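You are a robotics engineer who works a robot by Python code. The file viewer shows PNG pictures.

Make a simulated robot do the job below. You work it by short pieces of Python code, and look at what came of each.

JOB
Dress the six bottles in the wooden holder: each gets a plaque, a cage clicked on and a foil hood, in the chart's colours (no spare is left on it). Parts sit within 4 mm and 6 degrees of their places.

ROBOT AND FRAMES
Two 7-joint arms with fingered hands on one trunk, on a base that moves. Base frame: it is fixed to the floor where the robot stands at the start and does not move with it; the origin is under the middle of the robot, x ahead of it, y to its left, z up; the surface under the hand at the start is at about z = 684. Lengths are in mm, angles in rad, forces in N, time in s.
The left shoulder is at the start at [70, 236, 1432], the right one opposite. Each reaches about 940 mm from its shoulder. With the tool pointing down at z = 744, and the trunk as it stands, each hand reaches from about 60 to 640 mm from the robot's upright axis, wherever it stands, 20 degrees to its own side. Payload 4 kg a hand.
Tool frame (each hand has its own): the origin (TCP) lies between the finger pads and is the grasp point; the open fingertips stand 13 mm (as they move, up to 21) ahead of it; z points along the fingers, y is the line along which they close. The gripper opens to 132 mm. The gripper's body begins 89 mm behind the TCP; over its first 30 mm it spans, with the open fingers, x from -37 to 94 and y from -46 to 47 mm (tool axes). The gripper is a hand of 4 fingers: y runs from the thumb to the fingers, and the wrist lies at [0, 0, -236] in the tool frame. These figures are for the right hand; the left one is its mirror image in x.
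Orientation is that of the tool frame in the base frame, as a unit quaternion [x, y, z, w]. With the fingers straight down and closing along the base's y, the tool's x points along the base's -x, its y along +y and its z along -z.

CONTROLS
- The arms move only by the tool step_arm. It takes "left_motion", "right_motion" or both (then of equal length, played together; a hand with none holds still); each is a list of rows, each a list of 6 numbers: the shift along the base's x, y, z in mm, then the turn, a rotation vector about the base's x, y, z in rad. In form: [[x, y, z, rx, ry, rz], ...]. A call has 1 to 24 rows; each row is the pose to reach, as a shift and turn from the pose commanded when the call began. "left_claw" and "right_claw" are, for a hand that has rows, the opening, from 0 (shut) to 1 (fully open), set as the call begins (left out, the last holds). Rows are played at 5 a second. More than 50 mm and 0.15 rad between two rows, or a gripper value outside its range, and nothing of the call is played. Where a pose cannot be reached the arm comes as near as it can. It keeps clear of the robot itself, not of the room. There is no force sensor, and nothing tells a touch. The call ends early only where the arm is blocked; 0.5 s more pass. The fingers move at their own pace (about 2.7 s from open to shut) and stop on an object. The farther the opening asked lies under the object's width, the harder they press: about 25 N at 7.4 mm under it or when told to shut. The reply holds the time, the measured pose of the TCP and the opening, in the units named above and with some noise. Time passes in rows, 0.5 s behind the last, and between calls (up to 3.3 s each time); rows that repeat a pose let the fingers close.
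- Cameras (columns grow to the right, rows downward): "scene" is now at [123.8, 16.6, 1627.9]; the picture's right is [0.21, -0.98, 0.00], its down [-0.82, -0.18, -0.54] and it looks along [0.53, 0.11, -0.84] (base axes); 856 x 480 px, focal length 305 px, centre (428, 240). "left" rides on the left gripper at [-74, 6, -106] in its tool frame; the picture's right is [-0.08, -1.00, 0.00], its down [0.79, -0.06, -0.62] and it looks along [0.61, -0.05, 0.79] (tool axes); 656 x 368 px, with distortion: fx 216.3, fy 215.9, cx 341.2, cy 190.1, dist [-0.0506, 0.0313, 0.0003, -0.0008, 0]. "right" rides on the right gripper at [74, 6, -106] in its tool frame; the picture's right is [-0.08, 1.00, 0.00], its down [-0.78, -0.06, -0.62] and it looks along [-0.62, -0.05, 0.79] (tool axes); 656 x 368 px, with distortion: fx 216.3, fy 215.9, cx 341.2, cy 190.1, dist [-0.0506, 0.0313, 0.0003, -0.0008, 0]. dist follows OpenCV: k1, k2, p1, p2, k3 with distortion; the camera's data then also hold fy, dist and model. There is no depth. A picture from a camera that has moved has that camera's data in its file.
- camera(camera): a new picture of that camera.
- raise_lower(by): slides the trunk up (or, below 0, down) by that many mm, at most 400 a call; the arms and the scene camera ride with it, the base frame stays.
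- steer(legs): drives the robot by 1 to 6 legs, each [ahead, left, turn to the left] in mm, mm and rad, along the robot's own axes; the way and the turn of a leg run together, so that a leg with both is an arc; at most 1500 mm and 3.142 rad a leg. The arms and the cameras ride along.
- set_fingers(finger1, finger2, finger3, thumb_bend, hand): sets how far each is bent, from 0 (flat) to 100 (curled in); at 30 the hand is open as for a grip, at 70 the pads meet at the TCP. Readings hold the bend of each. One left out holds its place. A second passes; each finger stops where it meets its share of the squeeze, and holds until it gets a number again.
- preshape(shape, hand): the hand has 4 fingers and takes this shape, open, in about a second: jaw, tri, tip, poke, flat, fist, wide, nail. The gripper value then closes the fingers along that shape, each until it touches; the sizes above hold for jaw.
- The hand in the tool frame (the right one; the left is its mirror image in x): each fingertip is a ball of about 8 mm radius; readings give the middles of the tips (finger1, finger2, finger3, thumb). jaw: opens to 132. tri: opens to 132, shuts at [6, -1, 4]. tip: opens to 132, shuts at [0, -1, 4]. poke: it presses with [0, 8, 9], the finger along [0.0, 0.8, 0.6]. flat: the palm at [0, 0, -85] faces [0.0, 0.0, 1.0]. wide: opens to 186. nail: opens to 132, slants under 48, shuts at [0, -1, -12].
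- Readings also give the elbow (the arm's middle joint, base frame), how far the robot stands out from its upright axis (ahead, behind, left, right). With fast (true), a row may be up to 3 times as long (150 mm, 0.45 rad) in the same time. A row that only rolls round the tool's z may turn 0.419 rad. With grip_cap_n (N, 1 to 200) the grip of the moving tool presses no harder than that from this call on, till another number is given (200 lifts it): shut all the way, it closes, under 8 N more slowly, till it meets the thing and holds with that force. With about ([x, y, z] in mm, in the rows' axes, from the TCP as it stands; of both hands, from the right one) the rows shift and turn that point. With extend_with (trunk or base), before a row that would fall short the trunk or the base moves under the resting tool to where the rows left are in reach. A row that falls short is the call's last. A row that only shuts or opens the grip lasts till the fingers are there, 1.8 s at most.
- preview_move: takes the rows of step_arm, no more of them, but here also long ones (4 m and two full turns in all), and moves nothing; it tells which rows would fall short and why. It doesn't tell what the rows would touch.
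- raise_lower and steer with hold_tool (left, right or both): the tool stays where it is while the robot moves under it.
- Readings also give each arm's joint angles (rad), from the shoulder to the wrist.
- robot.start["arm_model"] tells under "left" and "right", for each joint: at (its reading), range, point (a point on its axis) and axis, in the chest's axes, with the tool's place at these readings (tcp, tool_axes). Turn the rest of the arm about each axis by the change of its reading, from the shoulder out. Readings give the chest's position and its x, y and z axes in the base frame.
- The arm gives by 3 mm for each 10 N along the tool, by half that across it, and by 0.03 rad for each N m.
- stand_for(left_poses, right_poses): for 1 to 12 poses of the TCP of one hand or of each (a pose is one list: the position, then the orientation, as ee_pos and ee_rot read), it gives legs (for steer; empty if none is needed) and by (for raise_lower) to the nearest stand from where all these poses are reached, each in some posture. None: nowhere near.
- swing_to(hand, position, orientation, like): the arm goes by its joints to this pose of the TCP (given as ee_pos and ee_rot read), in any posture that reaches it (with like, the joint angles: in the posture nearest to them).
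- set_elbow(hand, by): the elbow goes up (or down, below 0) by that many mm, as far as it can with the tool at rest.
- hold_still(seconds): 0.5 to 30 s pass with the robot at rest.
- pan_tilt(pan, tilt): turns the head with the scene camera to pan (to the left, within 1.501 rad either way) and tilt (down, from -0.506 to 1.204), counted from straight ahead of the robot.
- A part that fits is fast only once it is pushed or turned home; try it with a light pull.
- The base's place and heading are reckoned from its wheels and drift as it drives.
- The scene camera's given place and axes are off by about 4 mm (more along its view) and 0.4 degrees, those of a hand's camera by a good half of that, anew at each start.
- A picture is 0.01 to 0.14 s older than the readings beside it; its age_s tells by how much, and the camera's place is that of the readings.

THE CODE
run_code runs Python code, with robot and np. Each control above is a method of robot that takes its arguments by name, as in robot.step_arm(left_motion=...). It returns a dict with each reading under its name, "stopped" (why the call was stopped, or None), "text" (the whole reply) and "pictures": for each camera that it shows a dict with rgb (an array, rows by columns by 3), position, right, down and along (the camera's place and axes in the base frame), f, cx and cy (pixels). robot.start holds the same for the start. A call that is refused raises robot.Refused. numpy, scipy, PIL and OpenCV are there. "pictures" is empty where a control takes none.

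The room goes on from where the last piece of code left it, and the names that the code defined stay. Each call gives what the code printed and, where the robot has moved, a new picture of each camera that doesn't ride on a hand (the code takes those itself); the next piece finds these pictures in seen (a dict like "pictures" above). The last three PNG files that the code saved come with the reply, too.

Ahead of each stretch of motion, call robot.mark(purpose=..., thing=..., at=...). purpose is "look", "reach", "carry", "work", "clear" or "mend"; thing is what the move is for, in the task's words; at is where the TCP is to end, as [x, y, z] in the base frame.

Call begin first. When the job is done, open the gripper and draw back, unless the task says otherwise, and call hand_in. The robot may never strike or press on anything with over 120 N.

Request:
begin()

```text
The code runs in /workdir/runs/start0.
time_s: 0.0
left_ee_pos: [419.1, 246.5, 981.0]
left_ee_rot: [-0.001, 1.0, -0.001, -0.001]
left_opening: 131.6
left_shape: jaw
left_bend: [30.0, 30.0, 30.0, 30.0]
left_fingertips: [[-22.9, 73.3, 4.9], [-0.4, 73.8, 4.9], [23.1, 74.8, 5.2], [0.5, -76.1, 4.1]]
left_joint angles: [1.388, 0.906, -1.798, 2.032, -1.283, -0.267, -2.04]
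left_elbow: [304.7, 491.8, 1383.0]
right_ee_pos: [478.5, -74.2, 980.8]
right_ee_rot: [0.0, 1.0, -0.001, -0.001]
right_opening: 132.0
right_shape: jaw
right_bend: [30.0, 30.0, 30.0, 30.0]
right_fingertips: [[23.3, 74.7, 4.3], [0.4, 73.4, 5.2], [-22.2, 73.9, 4.7], [0.6, -74.5, 4.7]]
right_joint angles: [0.164, -0.113, -0.307, 1.808, -0.138, -2.0, -1.124]
right_elbow: [153.9, -189.1, 1097.7]
trunk travel left (down, up): [-911.0, 29.0]
robot x, y, heading: [-0.4, -3.0, 0.002]
stands out: [531.0, 288.0, 565.0, 298.0]
chest position: [4.9, 2.0, 1430.5]
chest axes: [[1.0, 0.0, -0.003], [0.0, 1.0, -0.0012], [0.003, 0.0012, 1.0]]
head pan, tilt: [0.211, 0.997]
at 0 s; pictures: scene
```

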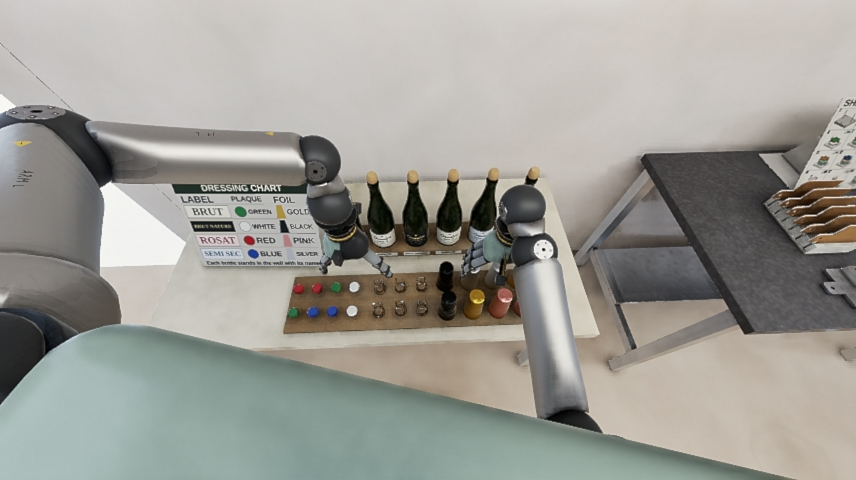

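```python
from PIL import Image
import cv2, json
def save(name, rgb, scale=1, box=None):
    im=Image.fromarray(np.asarray(rgb).astype(np.uint8))
    if box: im=im.crop(box)
    if scale!=1: im=im.resize((int(im.width*scale),int(im.height*scale)),Image.LANCZOS)
    im.save(name)
print(robot.start.keys())
S0=robot.camera(camera="scene")['pictures']['scene']
L0=robot.camera(camera="left")['pictures']['left']
R0=robot.camera(camera="right")['pictures']['right']
for p in (S0,L0,R0): print({k:v for k,v in p.items() if k!='rgb'})
save('s.png',S0['rgb'],4,(160,150,600,360))
save('l.png',L0['rgb'],2)
save('r.png',R0['rgb'],2)
print(robot.start['arm_model'])
```

```text
dict_keys(['stopped', 'text', 'time_s', 'left_ee_pos', 'left_ee_rot', 'left_opening', 'left_shape', 'left_bend', 'left_fingertips', 'left_joint angles', 'left_elbow', 'right_ee_pos', 'right_ee_rot', 'right_opening', 'right_shape', 'right_bend', 'right_fingertips', 'right_joint angles', 'right_elbow', 'trunk travel left (down, up)', 'robot x, y, heading', 'stands out', 'chest position', 'chest axes', 'head pan, tilt', 'pictures', 'arm_model'])
{'position': array([ 123.8,   16.6, 1627.9]), 'right': array([ 2.089e-01, -9.779e-01,  5.000e-04]), 'down': array([-0.8232, -0.1761, -0.5398]), 'along': array([ 0.528 ,  0.1123, -0.8418]), 'f': 305.1, 'cx': 428.0, 'cy': 240.0, 'age_s': 0.116}
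{'position': array([ 491. ,  252.7, 1088.2]), 'right': array([ 7.83e-02, -9.97e-01,  2.00e-04]), 'down': array([-0.7845, -0.0615,  0.617 ]), 'along': array([-0.6151, -0.0484, -0.787 ]), 'f': 216.3, 'cx': 341.2, 'cy': 190.1, 'fy': 215.9, 'dist': array([-0.0506,  0.0313,  0.0003, -0.0008,  0.    ]), 'model': 'radial', 'age_s': 0.103}
{'position': array([ 405.5,  -68.5, 1085.1]), 'right': array([ 7.74e-02,  9.97e-01, -9.00e-04]), 'down': array([ 0.786 , -0.0604,  0.6152]), 'along': array([ 0.6133, -0.0483, -0.7884]), 'f': 216.3, 'cx': 341.2, 'cy': 190.1, 'fy': 215.9, 'dist': array([-0.0506,  0.0313,  0.0003, -0.0008,  0.    ]), 'model': 'radial', 'age_s': 0.113}
{'left': {'at': [1.38666, 0.9053, -1.79769, 2.03104, -1.28299, -0.26686, -2.04099], 'range': [[-1.15192, 2.96706], [-0.40143, 2.56563], [-2.56563, 2.56563], [0.03491, 2.51327], [-1.46608, 1.46608], [-2.00713, 2.00713], [-3.00197, 3.00197]], 'point': [[65.8, 160.6, 0.7], [65.8, 233.8, 0.7], [129.0, 315.8, -10.8], [299.1, 488.3, -48.9], [429.6, 253.2, -133.6], [411.6, 243.9, -209.5], [411.8, 244.0, -264.5]], 'axis': [[0.0, -1.0, -0.0012], [0.1802, -0.0011, 0.9836], [-0.6073, -0.7867, 0.1103], [-0.3496, 0.14, -0.9264], [-0.861, -0.4378, 0.2588], [-0.4535, 0.8913, -0.0007], [-0.0049, -0.0017, 1.0]], 'slides': [False, False, False, False, False, False, False], 'tcp': [412.7, 244.3, -445.8], 'tool_axes': [[-1.0, -0.0005, -0.0049], [-0.0005, 1.0, 0.0017], [0.0049, 0.0017, -1.0]]}, 'right': {'at': [0.16458, -0.11362, -0.307, 1.80764, -0.13823, -2.00067, -1.12312], 'range': [[-1.15192, 2.96706], [-0.40143, 2.56563], [-2.56563, 2.56563], [0.03491, 2.51327], [-1.46608, 1.46608], [-2.00713, 2.00713], [-3.00197, 3.00197]], 'point': [[65.8, -163.9, 0.3], [65.8, -237.2, 0.2], [83.0, -225.2, -101.9], [152.6, -188.0, -334.0], [408.1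, -108.1, -245.5], [472.2, -77.3, -212.4], [472.5, -77.2, -267.4]], 'axis': [[0.0, -1.0, -0.0012], [-0.986, 0.0002, -0.1668], [0.1657, 0.1144, -0.9795], [0.316, -0.947, -0.0572], [0.3803, 0.1816, -0.9069], [0.4328, -0.9015, 0.0009], [0.005, 0.0014, -1.0]], 'slides': [False, False, False, False, False, False, False], 'tcp': [473.4, -76.9, -448.7], 'tool_axes': [[-1.0, 0.0, -0.005], [0.0, 1.0, 0.0014], [0.005, 0.0014, -1.0]]}}
at 0 s; pictures: s.png, l.png, r.png
```

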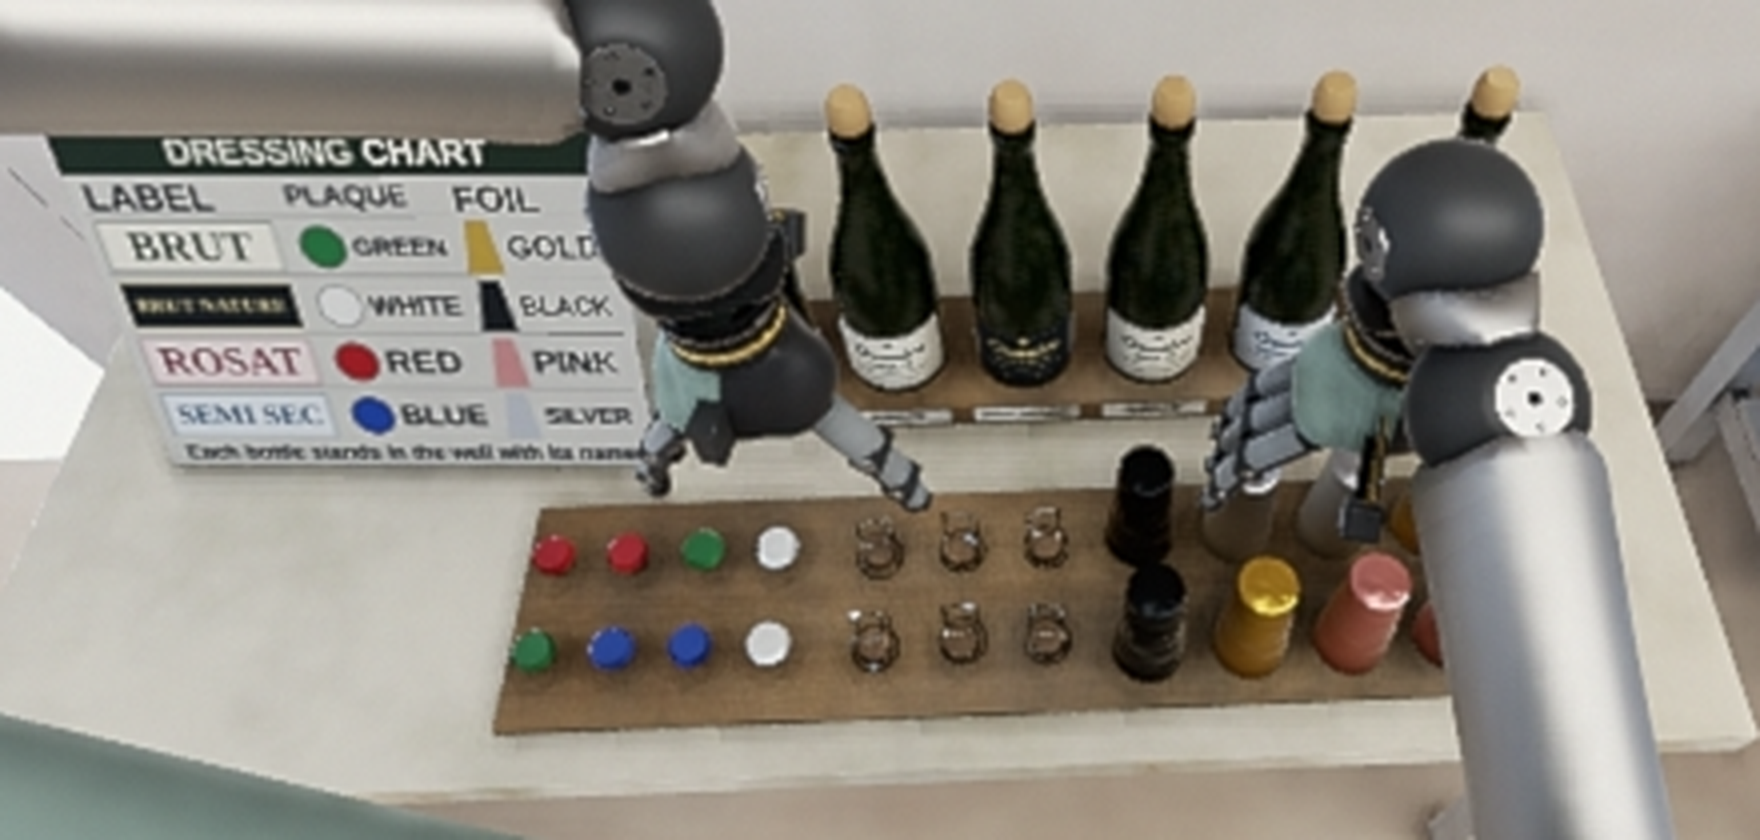

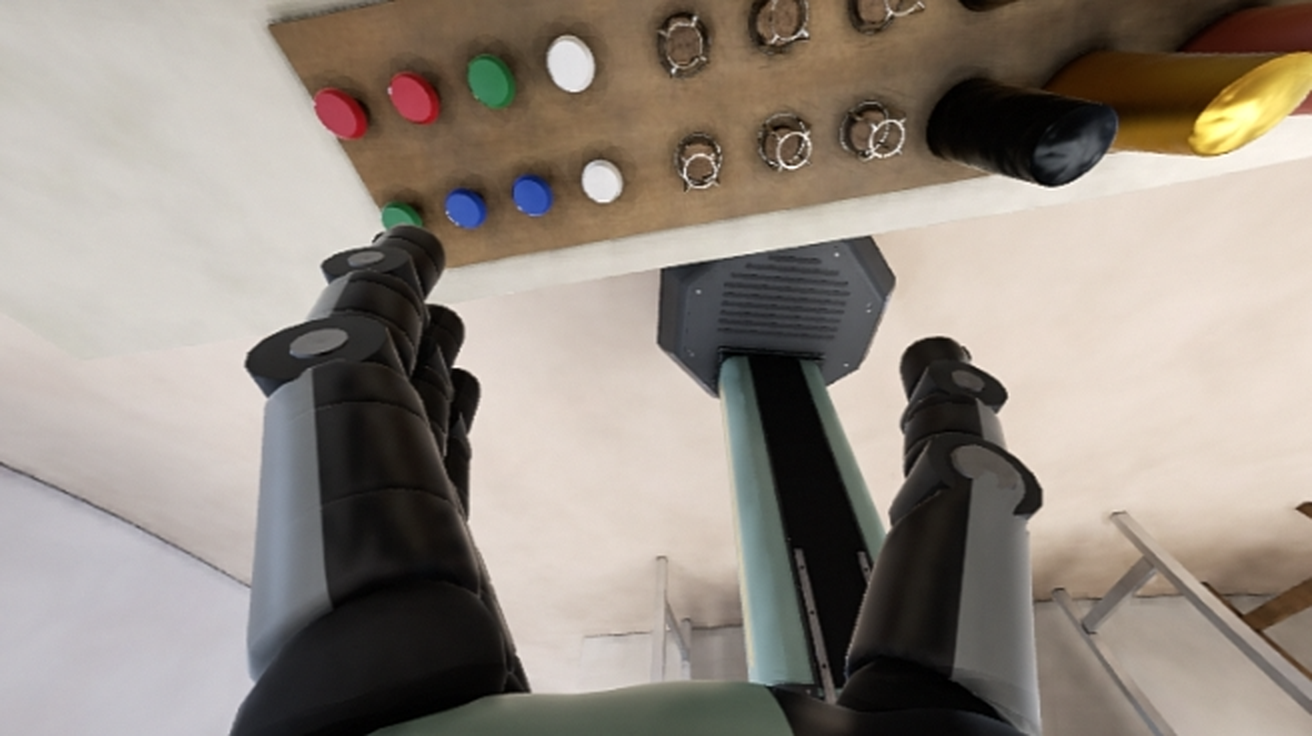

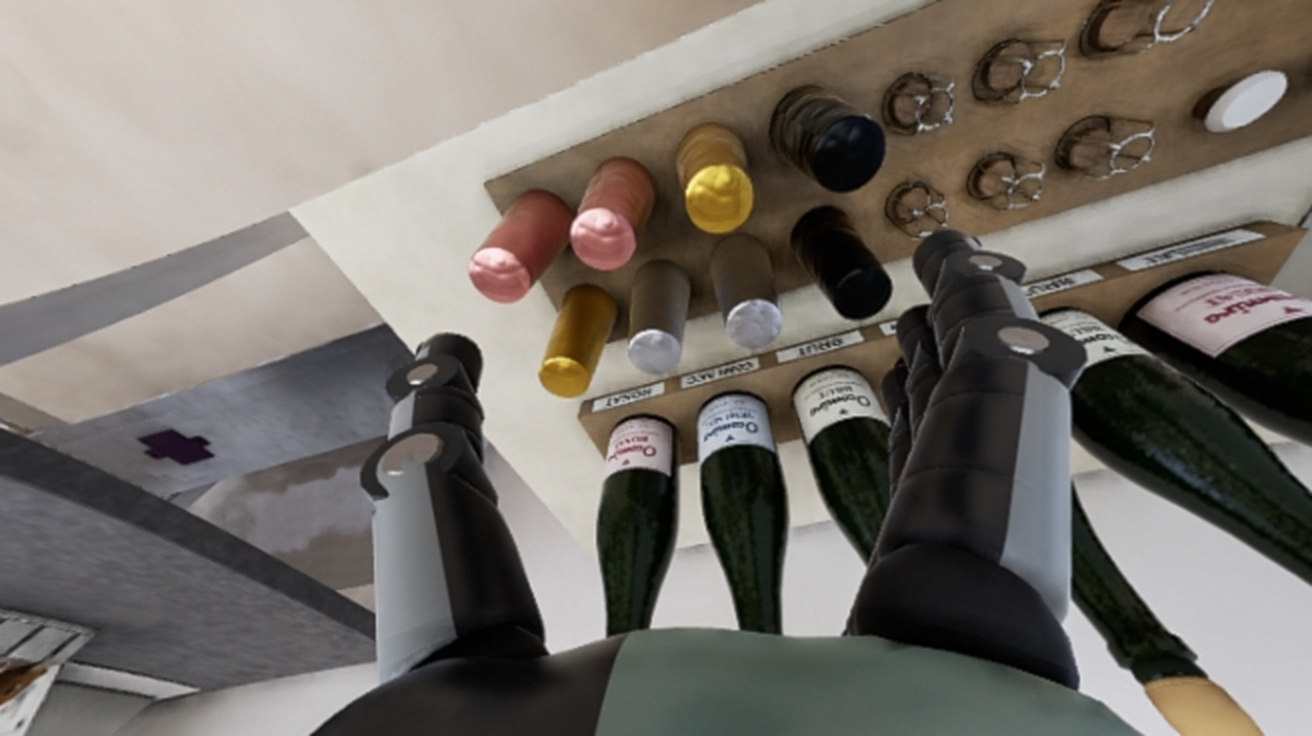

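```python
save('a.png',np.rot90(R0['rgb'],2),4,(0,0,400,240))
save('b.png',np.rot90(R0['rgb'],2),5,(0,200,280,368))
save('c.png',L0['rgb'],5,(130,0,480,140))
```

```text
at 0 s; pictures: a.png, b.png, c.png
```

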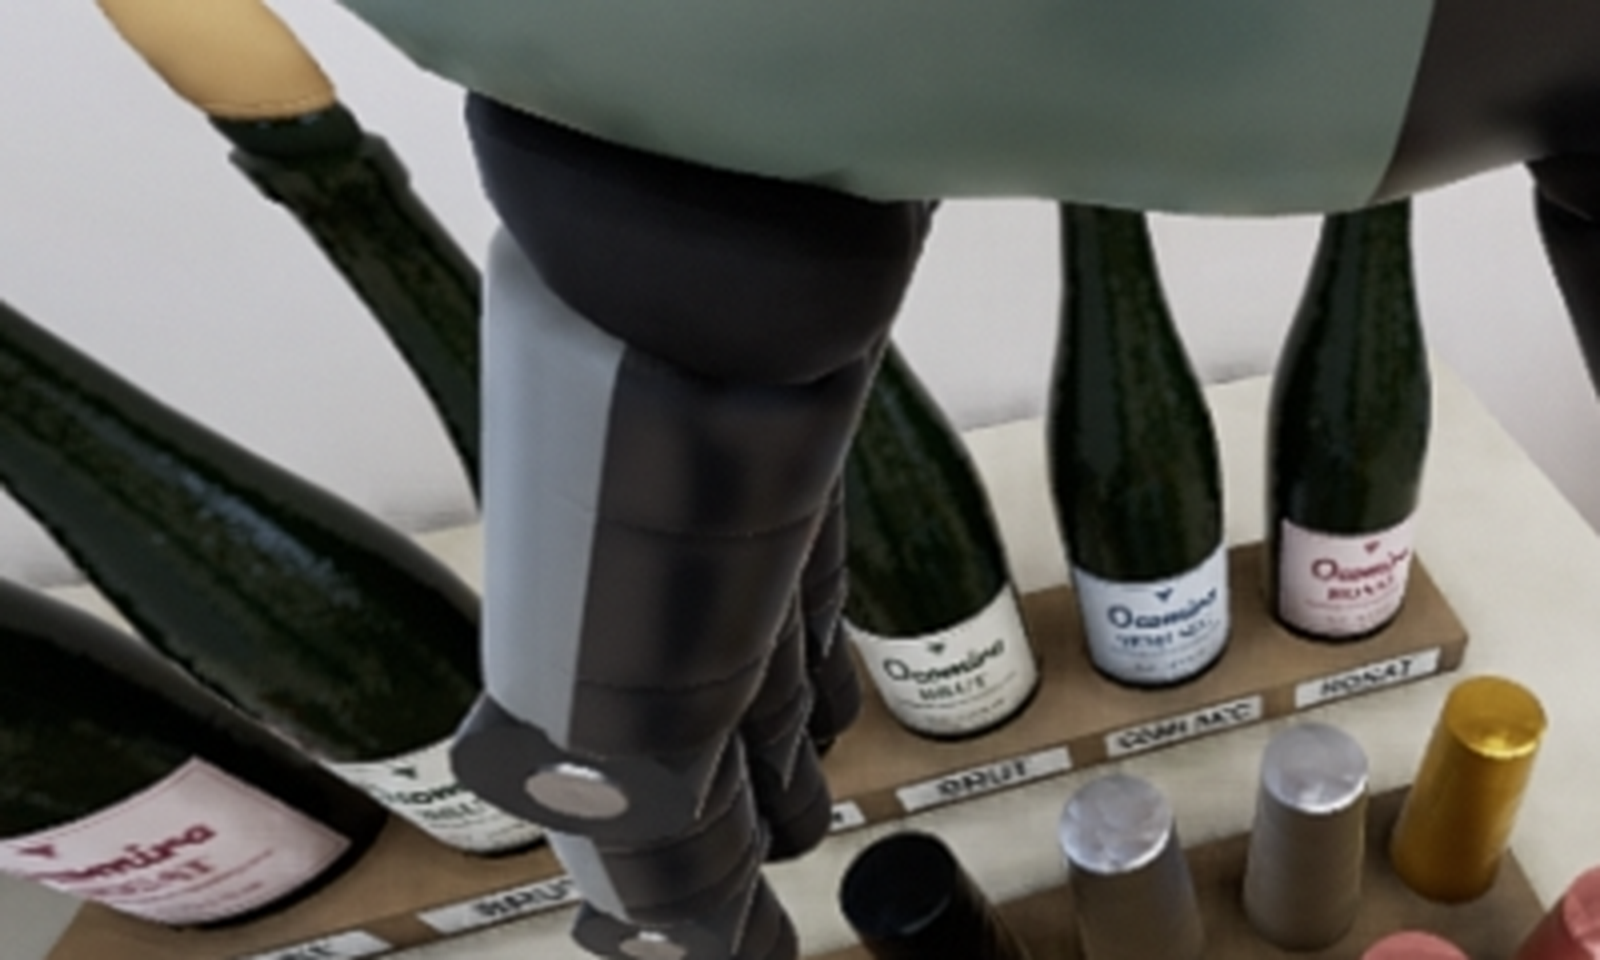

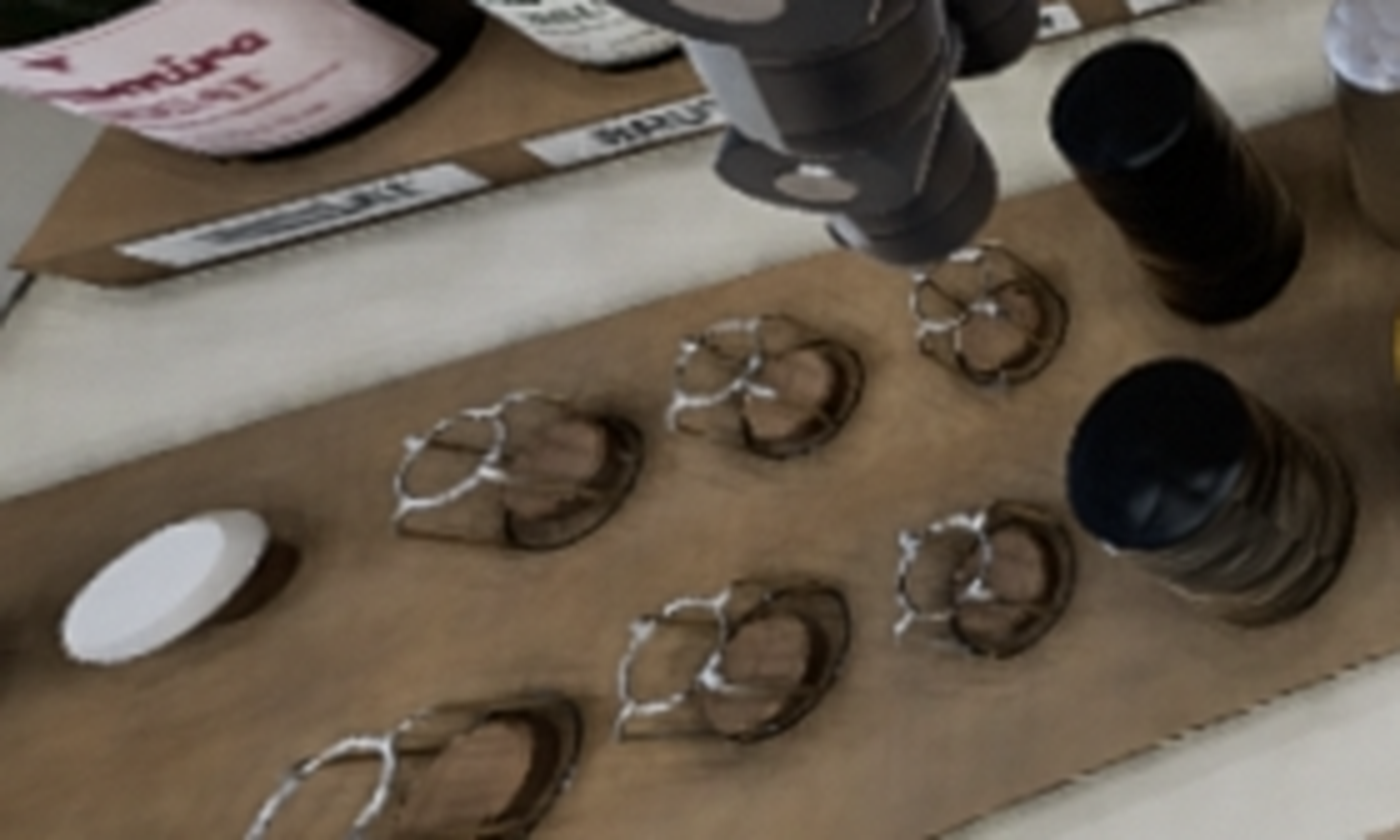

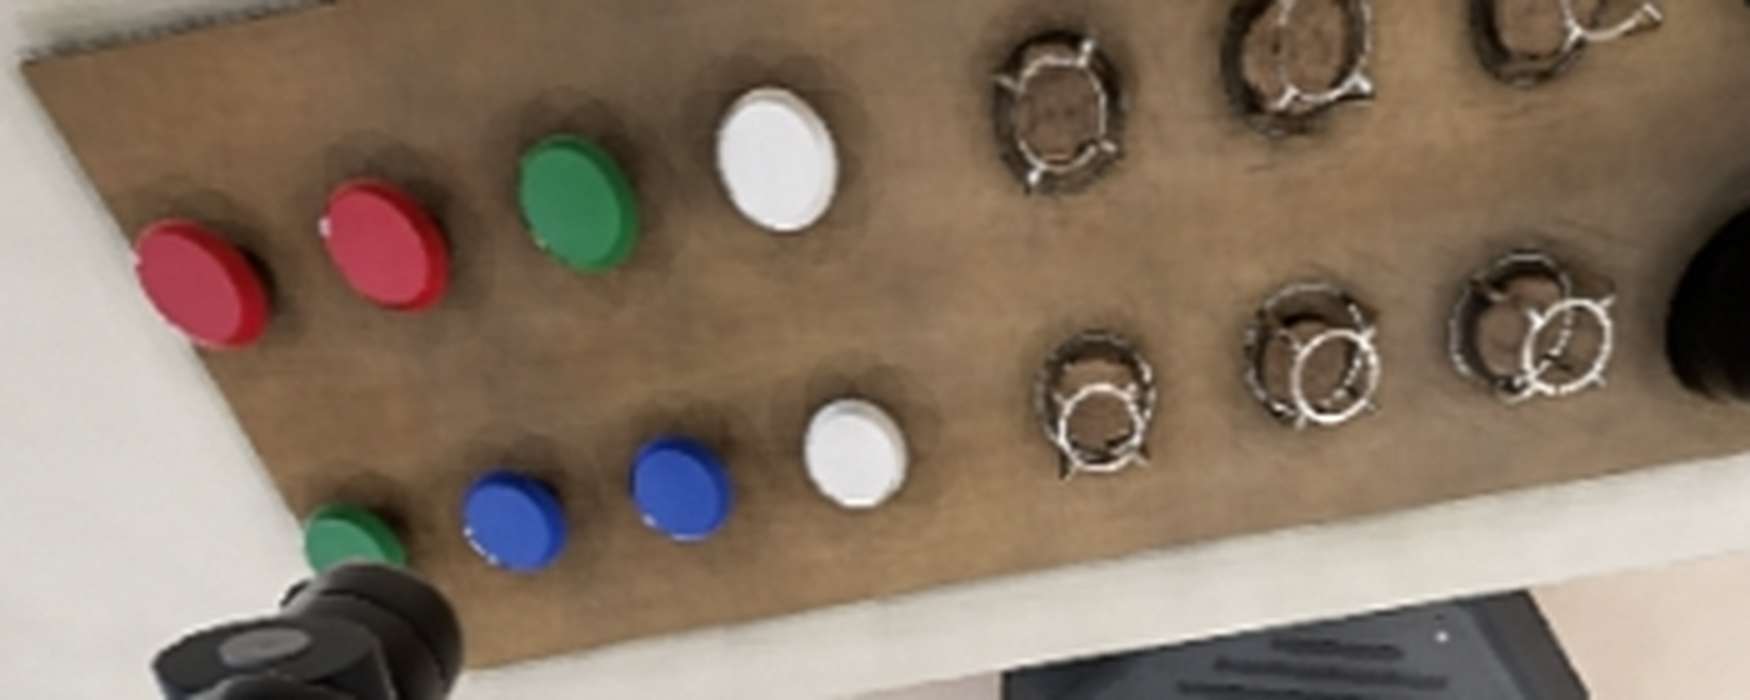

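```python
from scipy.spatial.transform import Rotation as Rot
from scipy.optimize import least_squares
def camR(p):
    M=np.array([p['right'],p['down'],p['along']],float)
    U,_,Vt=np.linalg.svd(M); return U@Vt
def Kmat(p): return np.array([[p['f'],0,p['cx']],[0,p.get('fy',p['f']),p['cy']],[0,0,1.]])
def proj(p,X):
    X=np.atleast_2d(np.asarray(X,float)); c=(X-np.asarray(p['position']))@camR(p).T
    x=c[:,0]/c[:,2]; y=c[:,1]/c[:,2]
    if 'dist' in p:
        k1,k2,p1,p2,k3=p['dist']; r2=x*x+y*y; rad=1+k1*r2+k2*r2*r2+k3*r2**3
        x,y=x*rad+2*p1*x*y+p2*(r2+2*x*x), y*rad+p1*(r2+2*y*y)+2*p2*x*y
    return np.c_[p['f']*x+p['cx'],p.get('fy',p['f'])*y+p['cy']]
def ray(p,uv):
    uv=np.atleast_2d(np.asarray(uv,float))
    if 'dist' in p:
        n=cv2.undistortPointsIter(uv.reshape(-1,1,2),Kmat(p),np.asarray(p['dist'],float),None,None,(3,100,1e-10)).reshape(-1,2)
    else: n=(uv-[p['cx'],p['cy']])/p['f']
    d=np.c_[n,np.ones(len(n))]@camR(p); return d/np.linalg.norm(d,axis=1,keepdims=True)
def onz(p,uv,z):
    d=ray(p,uv); o=np.asarray(p['position']); return o+d*((z-o[2])/d[:,2])[:,None]
def tri(obs):
    A=np.zeros((3,3)); b=np.zeros(3)
    for p,uv in obs:
        d=ray(p,uv)[0]; M=np.eye(3)-np.outer(d,d); A+=M; b+=M@np.asarray(p['position'])
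    X=np.linalg.solve(A,b)
    return X,[np.round(proj(p,X)[0]-uv,1) for p,uv in obs]
np.set_printoptions(precision=1,suppress=True,linewidth=150)
s=lambda x,y:(160+x/4-.5,150+y/4-.5)
c=lambda x,y:(130+x/5-.5,y/5-.5)
h=lambda x,y:(x/2-.5,y/2-.5)
pl={'r1':(s(553,553),c(198,285)),'r2':(s(627,551),c(383,246)),'g1':(s(703,548),c(575,205)),'w1':(s(777,547),c(777,160)),
'b1':(s(611,647),c(513,523)),'b2':(s(689,645),c(680,490)),'w2':(s(767,642),c(855,455))}
for k,(a,b) in pl.items(): print(k,*tri([(S0,a),(L0,b)]))
print('w1',*tri([(S0,s(777,547)),(L0,c(777,160)),(R0,h(1250,101))]))
print('board corner',*tri([(S0,s(541,509)),(L0,c(22,66))]))
print('gold',*tri([(S0,s(1268,583)),(R0,h(719,198))]))
print('pink',*tri([(S0,s(1380,580)),(R0,h(603,239))]))
print('black',*tri([(S0,s(1156,586)),(R0,h(846,153)),(L0,h(1075,145))]))
print('cork2 bottom', onz(S0,[s(848,130)],1000))
# top-down rectified
def ortho(p,z,x0,x1,y0,y1,res=0.5):
    xs=np.arange(x1,x0,-res); ys=np.arange(y1,y0,-res)
    X,Y=np.meshgrid(xs,ys,indexing='ij'); P=np.c_[X.ravel(),Y.ravel(),np.full(X.size,z)]
    uv=proj(p,P).astype(np.float32)
    return cv2.remap(np.asarray(p['rgb']),uv[:,0].reshape(X.shape),uv[:,1].reshape(X.shape),cv2.INTER_CUBIC)
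save('a.png',ortho(S0,700,250,800,-350,600,0.6))
```

```text
r1 [431.5 514.2 705.8] [array([0.5, 0.4]), array([-1.7, -0.4])]
r2 [446.2 455.8 705.2] [array([0.7, 0.3]), array([-1.9, -0.2])]
g1 [460.9 394.7 708.7] [array([0.8, 0.2]), array([-1.8,  0.1])]
w1 [475.4 335.5 708.2] [array([ 1., -0.]), array([-2.2,  0.7])]
b1 [367.  433.7 708.6] [array([0.8, 0.3]), array([-1.6,  0.1])]
b2 [381.7 374.8 708.6] [array([0.9, 0.2]), array([-1.7,  0.3])]
w2 [396.9 315.6 709.9] [array([ 1.1, -0. ]), array([-1.9,  0.6])]
w1 [474.8 335.4 708.8] [array([1. , 0.1]), array([-2.1,  1.2]), array([-0.7,  0.9])]
board corner [477.1 558.6 676.5] [array([0.3, 0.3]), array([-1.5, -0.6])]
gold [481.8 -50.7 808. ] [array([0.6, 0.7]), array([1.6, 1.3])]
pink [ 492.1 -123.3  830.9] [array([ 0.1, -0. ]), array([ 0.2, -0.1])]
black [463.   24.8 809.4] [array([1.4, 0.6]), array([2.4, 2.8]), array([-3.3,  1.9])]
cork2 bottom [[ 672.3  294.3 1000. ]]
at 0 s; pictures: a.png
```

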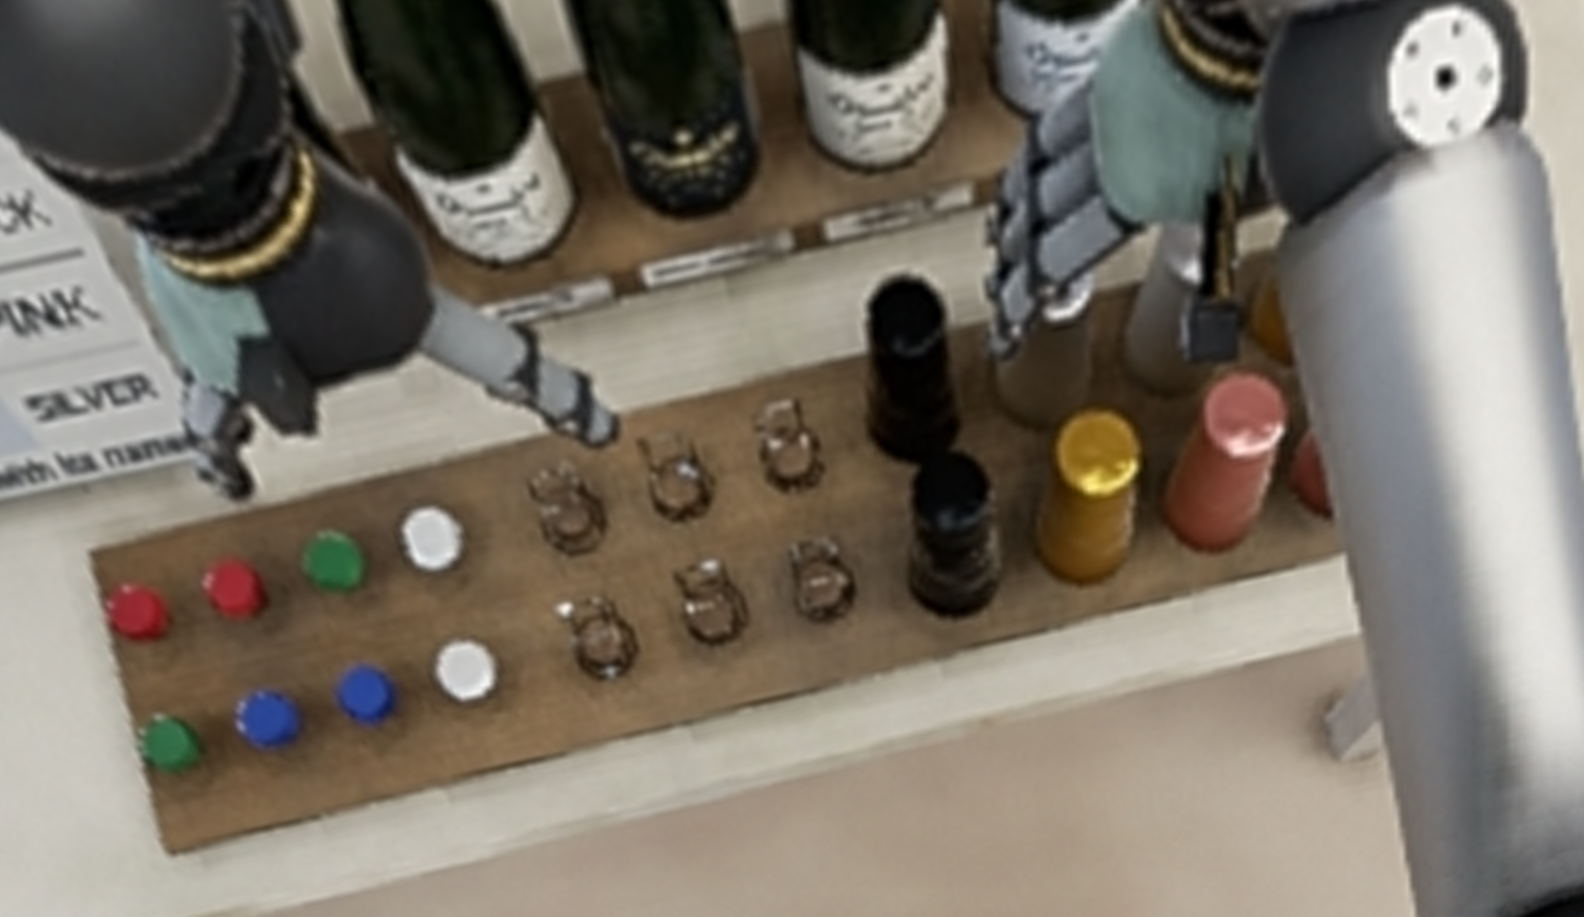

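```python
def grab(cam,n=4):
    ps=[robot.camera(camera=cam)['pictures'][cam] for _ in range(n)]
    p=dict(ps[-1]); p['rgb']=np.clip(np.mean([q['rgb'].astype(float) for q in ps],0)+.5,0,255).astype(np.uint8)
    for k in ('position','right','down','along'): p[k]=np.mean([q[k] for q in ps],0)
    p['sd']=np.std([q['position'] for q in ps],0)
    return p
S0=grab('scene',6); R0=grab('right',6); L0=grab('left',6)
print(S0['sd'],R0['sd'],L0['sd'],R0['position'],L0['position'])
from PIL import ImageDraw
def zoom(name,p,box,sc,pts=None,grid=10,lines=None,gamma=1):
    rgb=np.asarray(p['rgb'])
    if gamma!=1: rgb=(255*(rgb/255.)**gamma).astype(np.uint8)
    im=Image.fromarray(rgb).crop(box); im=im.resize((im.width*sc,im.height*sc),Image.BICUBIC); d=ImageDraw.Draw(im)
    f=lambda u,v:((u-box[0]+.5)*sc,(v-box[1]+.5)*sc)
    if grid:
        for u in range(-(-box[0]//grid)*grid,box[2],grid):
            x=f(u,0)[0]; d.line([x,0,x,6],fill=(255,0,0)); d.text((x+2,6),str(u),fill=(255,0,0))
        for v in range(-(-box[1]//grid)*grid,box[3],grid):
            y=f(0,v)[1]; d.line([0,y,6,y],fill=(255,0,0)); d.text((8,y-5),str(v),fill=(255,0,0))
    if pts is not None:
        for u,v in pts:
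            x,y=f(u,v); d.ellipse([x-2,y-2,x+2,y+2],fill=(0,255,255))
    if lines is not None:
        for i,L in enumerate(lines): d.line([f(u,v) for u,v in L],fill=[(0,255,255),(255,0,255),(0,255,0),(255,255,0)][i%4],width=1)
    if name: im.save(name)
    return im
zoom('a.png',S0,(355,160,550,265),9,gamma=.7)
zoom('b.png',R0,(520,270,656,368),10,gamma=.7)
r=robot.hold_still if False else None
```

```text
[0. 0. 0.] [0. 0. 0.] [0. 0. 0.] [ 405.5  -68.5 1085.1] [ 491.   252.7 1088.2]
at 0 s; pictures: a.png, b.png
```

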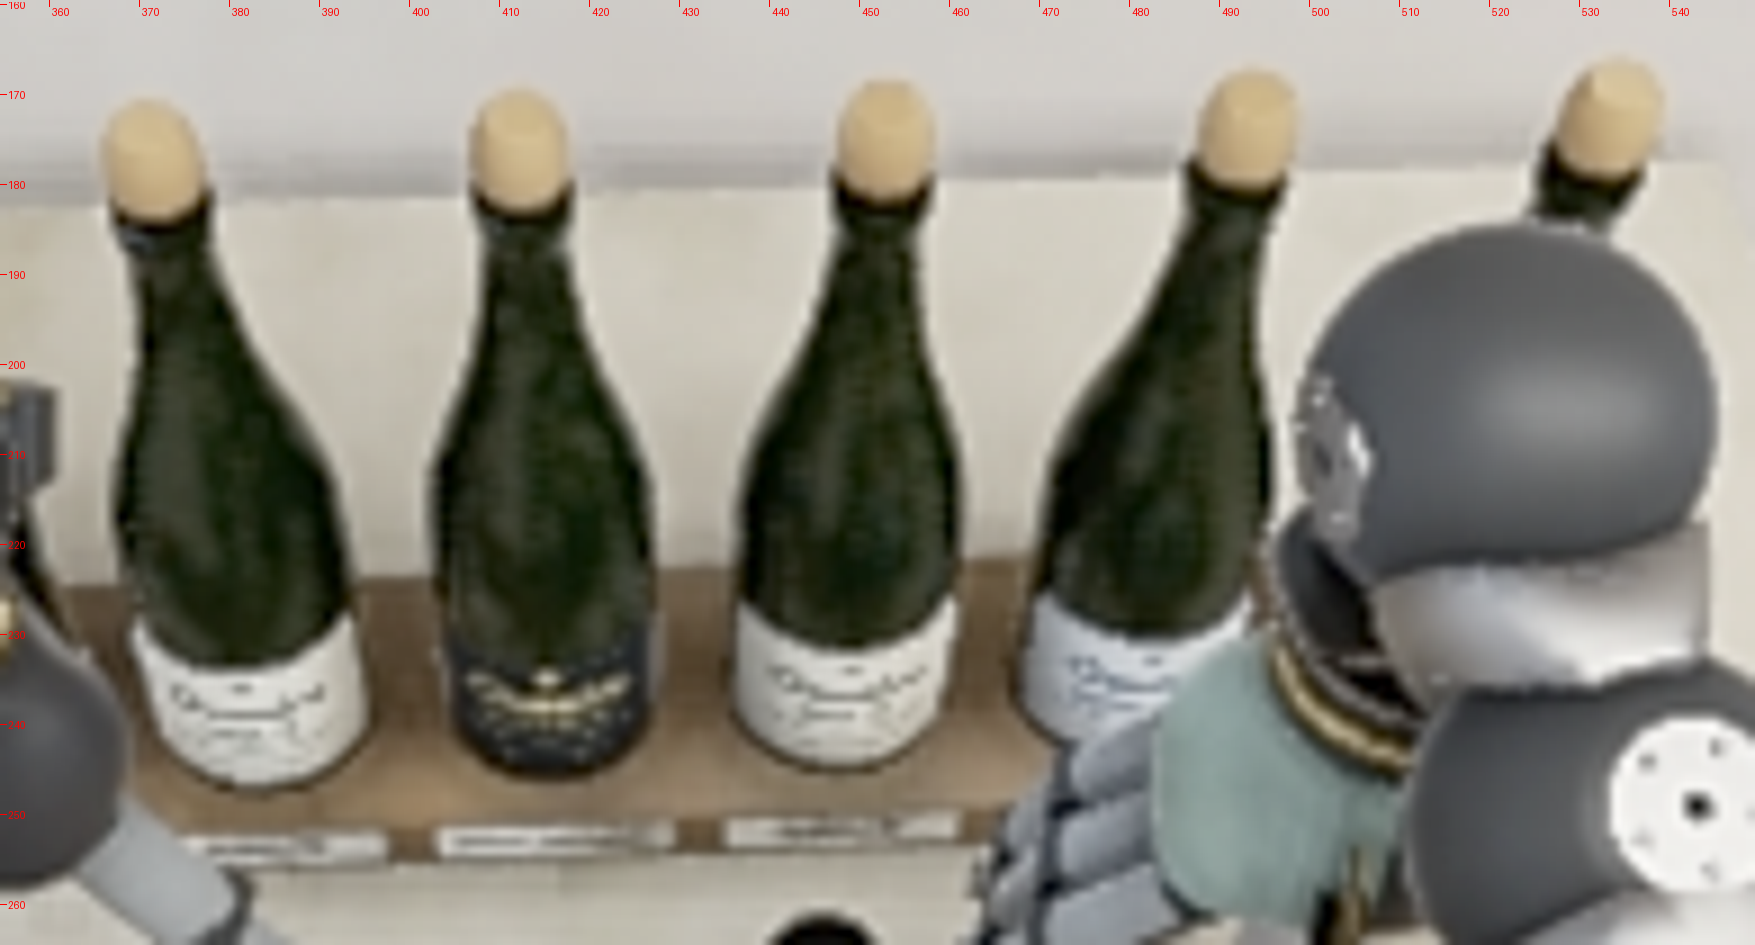

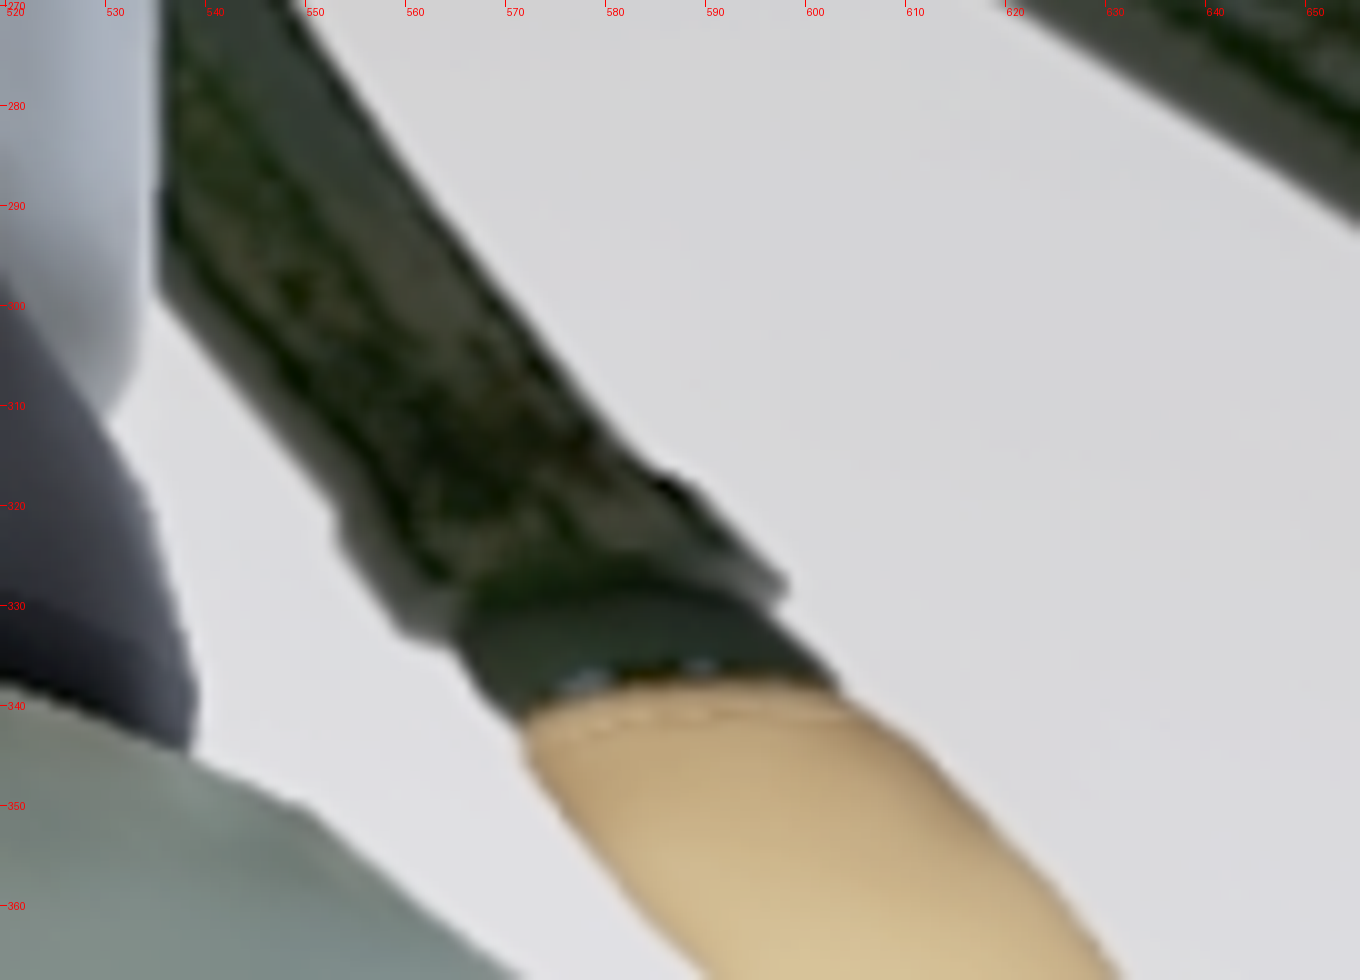

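```python
X,e=tri([(S0,(412.3,179.3)),(R0,(587.5,342))]); print(X,e)
tops=[(370.8,174.6),(412.1,173.4),(453.3,172.3),(494,171.0),(535,169.8)]
B=onz(S0,tops,X[2]+22); print(B, np.linalg.norm(np.diff(B,axis=0),axis=1))
d=B[0]-B[-1]; ang=np.arctan2(-d[0],d[1]); print('angle',np.degrees(ang))
n_=np.array([np.cos(ang),np.sin(ang),0]); t_=np.array([-np.sin(ang),np.cos(ang),0])
NT=lambda P:np.c_[np.atleast_2d(P)@n_,np.atleast_2d(P)@t_,np.atleast_2d(P)[:,2]]
print(NT(B))
print('plaques',NT(onz(S0,[s(553,553),s(627,551),s(703,548),s(777,547),s(533,650),s(611,647),s(689,645),s(767,642)],709)))
print('cages',NT(onz(S0,[s(878,555),s(962,550),s(1046,545),s(875,650),s(962,642),s(1048,640)],690)))
print('hoods R',NT(onz(R0,[h(846,153),h(719,198),h(603,239),h(499,275),h(861,290),h(753,323),h(655,352),h(564,375)],809)))
print('table front',NT(onz(S0,[(300,348),(430,343),(597,335)],675)))
print('table back',NT(onz(S0,[(360,181),(545,177.5)],675)))
print('leg foot',NT(onz(S0,[(522,362)],0)))
print('base',NT(onz(L0,[h(662,270),h(870,237),h(895,290),h(660,340)],200)))
print(onz(L0,[h(662,270),h(870,237),h(895,290),h(660,340),h(725,355),h(820,355)],200))
```

```text
[710.2 186.  996.7] [array([ 0.3, -0.3]), array([ 0.7, -0.7])]
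[[ 681.9  296.3 1018.7]
 [ 710.1  186.4 1018.7]
 [ 738.1   75.9 1018.7]
 [ 766.7  -33.7 1018.7]
 [ 795.2 -144.9 1018.7]] [113.5 113.9 113.3 114.8]
angle 14.40134522248866
[[ 734.2  117.4 1018.7]
 [ 734.2    3.9 1018.7]
 [ 733.8 -110.  1018.7]
 [ 734.2 -223.3 1018.7]
 [ 734.2 -338.1 1018.7]]
plaques [[545.7 391.3 709. ]
 [545.  331.5 709. ]
 [545.2 270.1 709. ]
 [543.6 209.9 709. ]
 [464.3 391.4 709. ]
 [464.3 331.3 709. ]
 [463.4 270.9 709. ]
 [463.4 210.5 709. ]]
cages [[541.7 130.3 690. ]
 [543.3  60.8 690. ]
 [545.   -9.1 690. ]
 [460.3 129.  690. ]
 [464.1  60.1 690. ]
 [462.9  -8.3 690. ]]
hoods R [[ 450.8  -93.3  809. ]
 [ 451.7 -170.3  809. ]
 [ 452.  -248.5  809. ]
 [ 451.3 -326.7  809. ]
 [ 542.8  -92.9  809. ]
 [ 544.6 -171.1  809. ]
 [ 545.5 -248.5  809. ]
 [ 542.6 -325.8  809. ]]
table front [[ 362.7  362.3  675. ]
 [ 361.4  -31.   675. ]
 [ 364.5 -548.3  675. ]]
table back [[1042.8  235.4  675. ]
 [1031.2 -552.6  675. ]]
leg foot [[ 417.1 -502.2    0. ]]
base [[ 164.   235.1  200. ]
 [ 163.2 -208.1  200. ]
 [  28.9 -275.   200. ]
 [ -12.3  276.4  200. ]]
[[ 100.4  268.6  200. ]
 [ 209.9 -160.9  200. ]
 [  96.3 -259.1  200. ]
 [ -80.7  264.7  200. ]
 [-112.2  101.2  200. ]
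 [ -93.2 -136.5  200. ]]
at 0 s; pictures: none, as the robot has not moved
```

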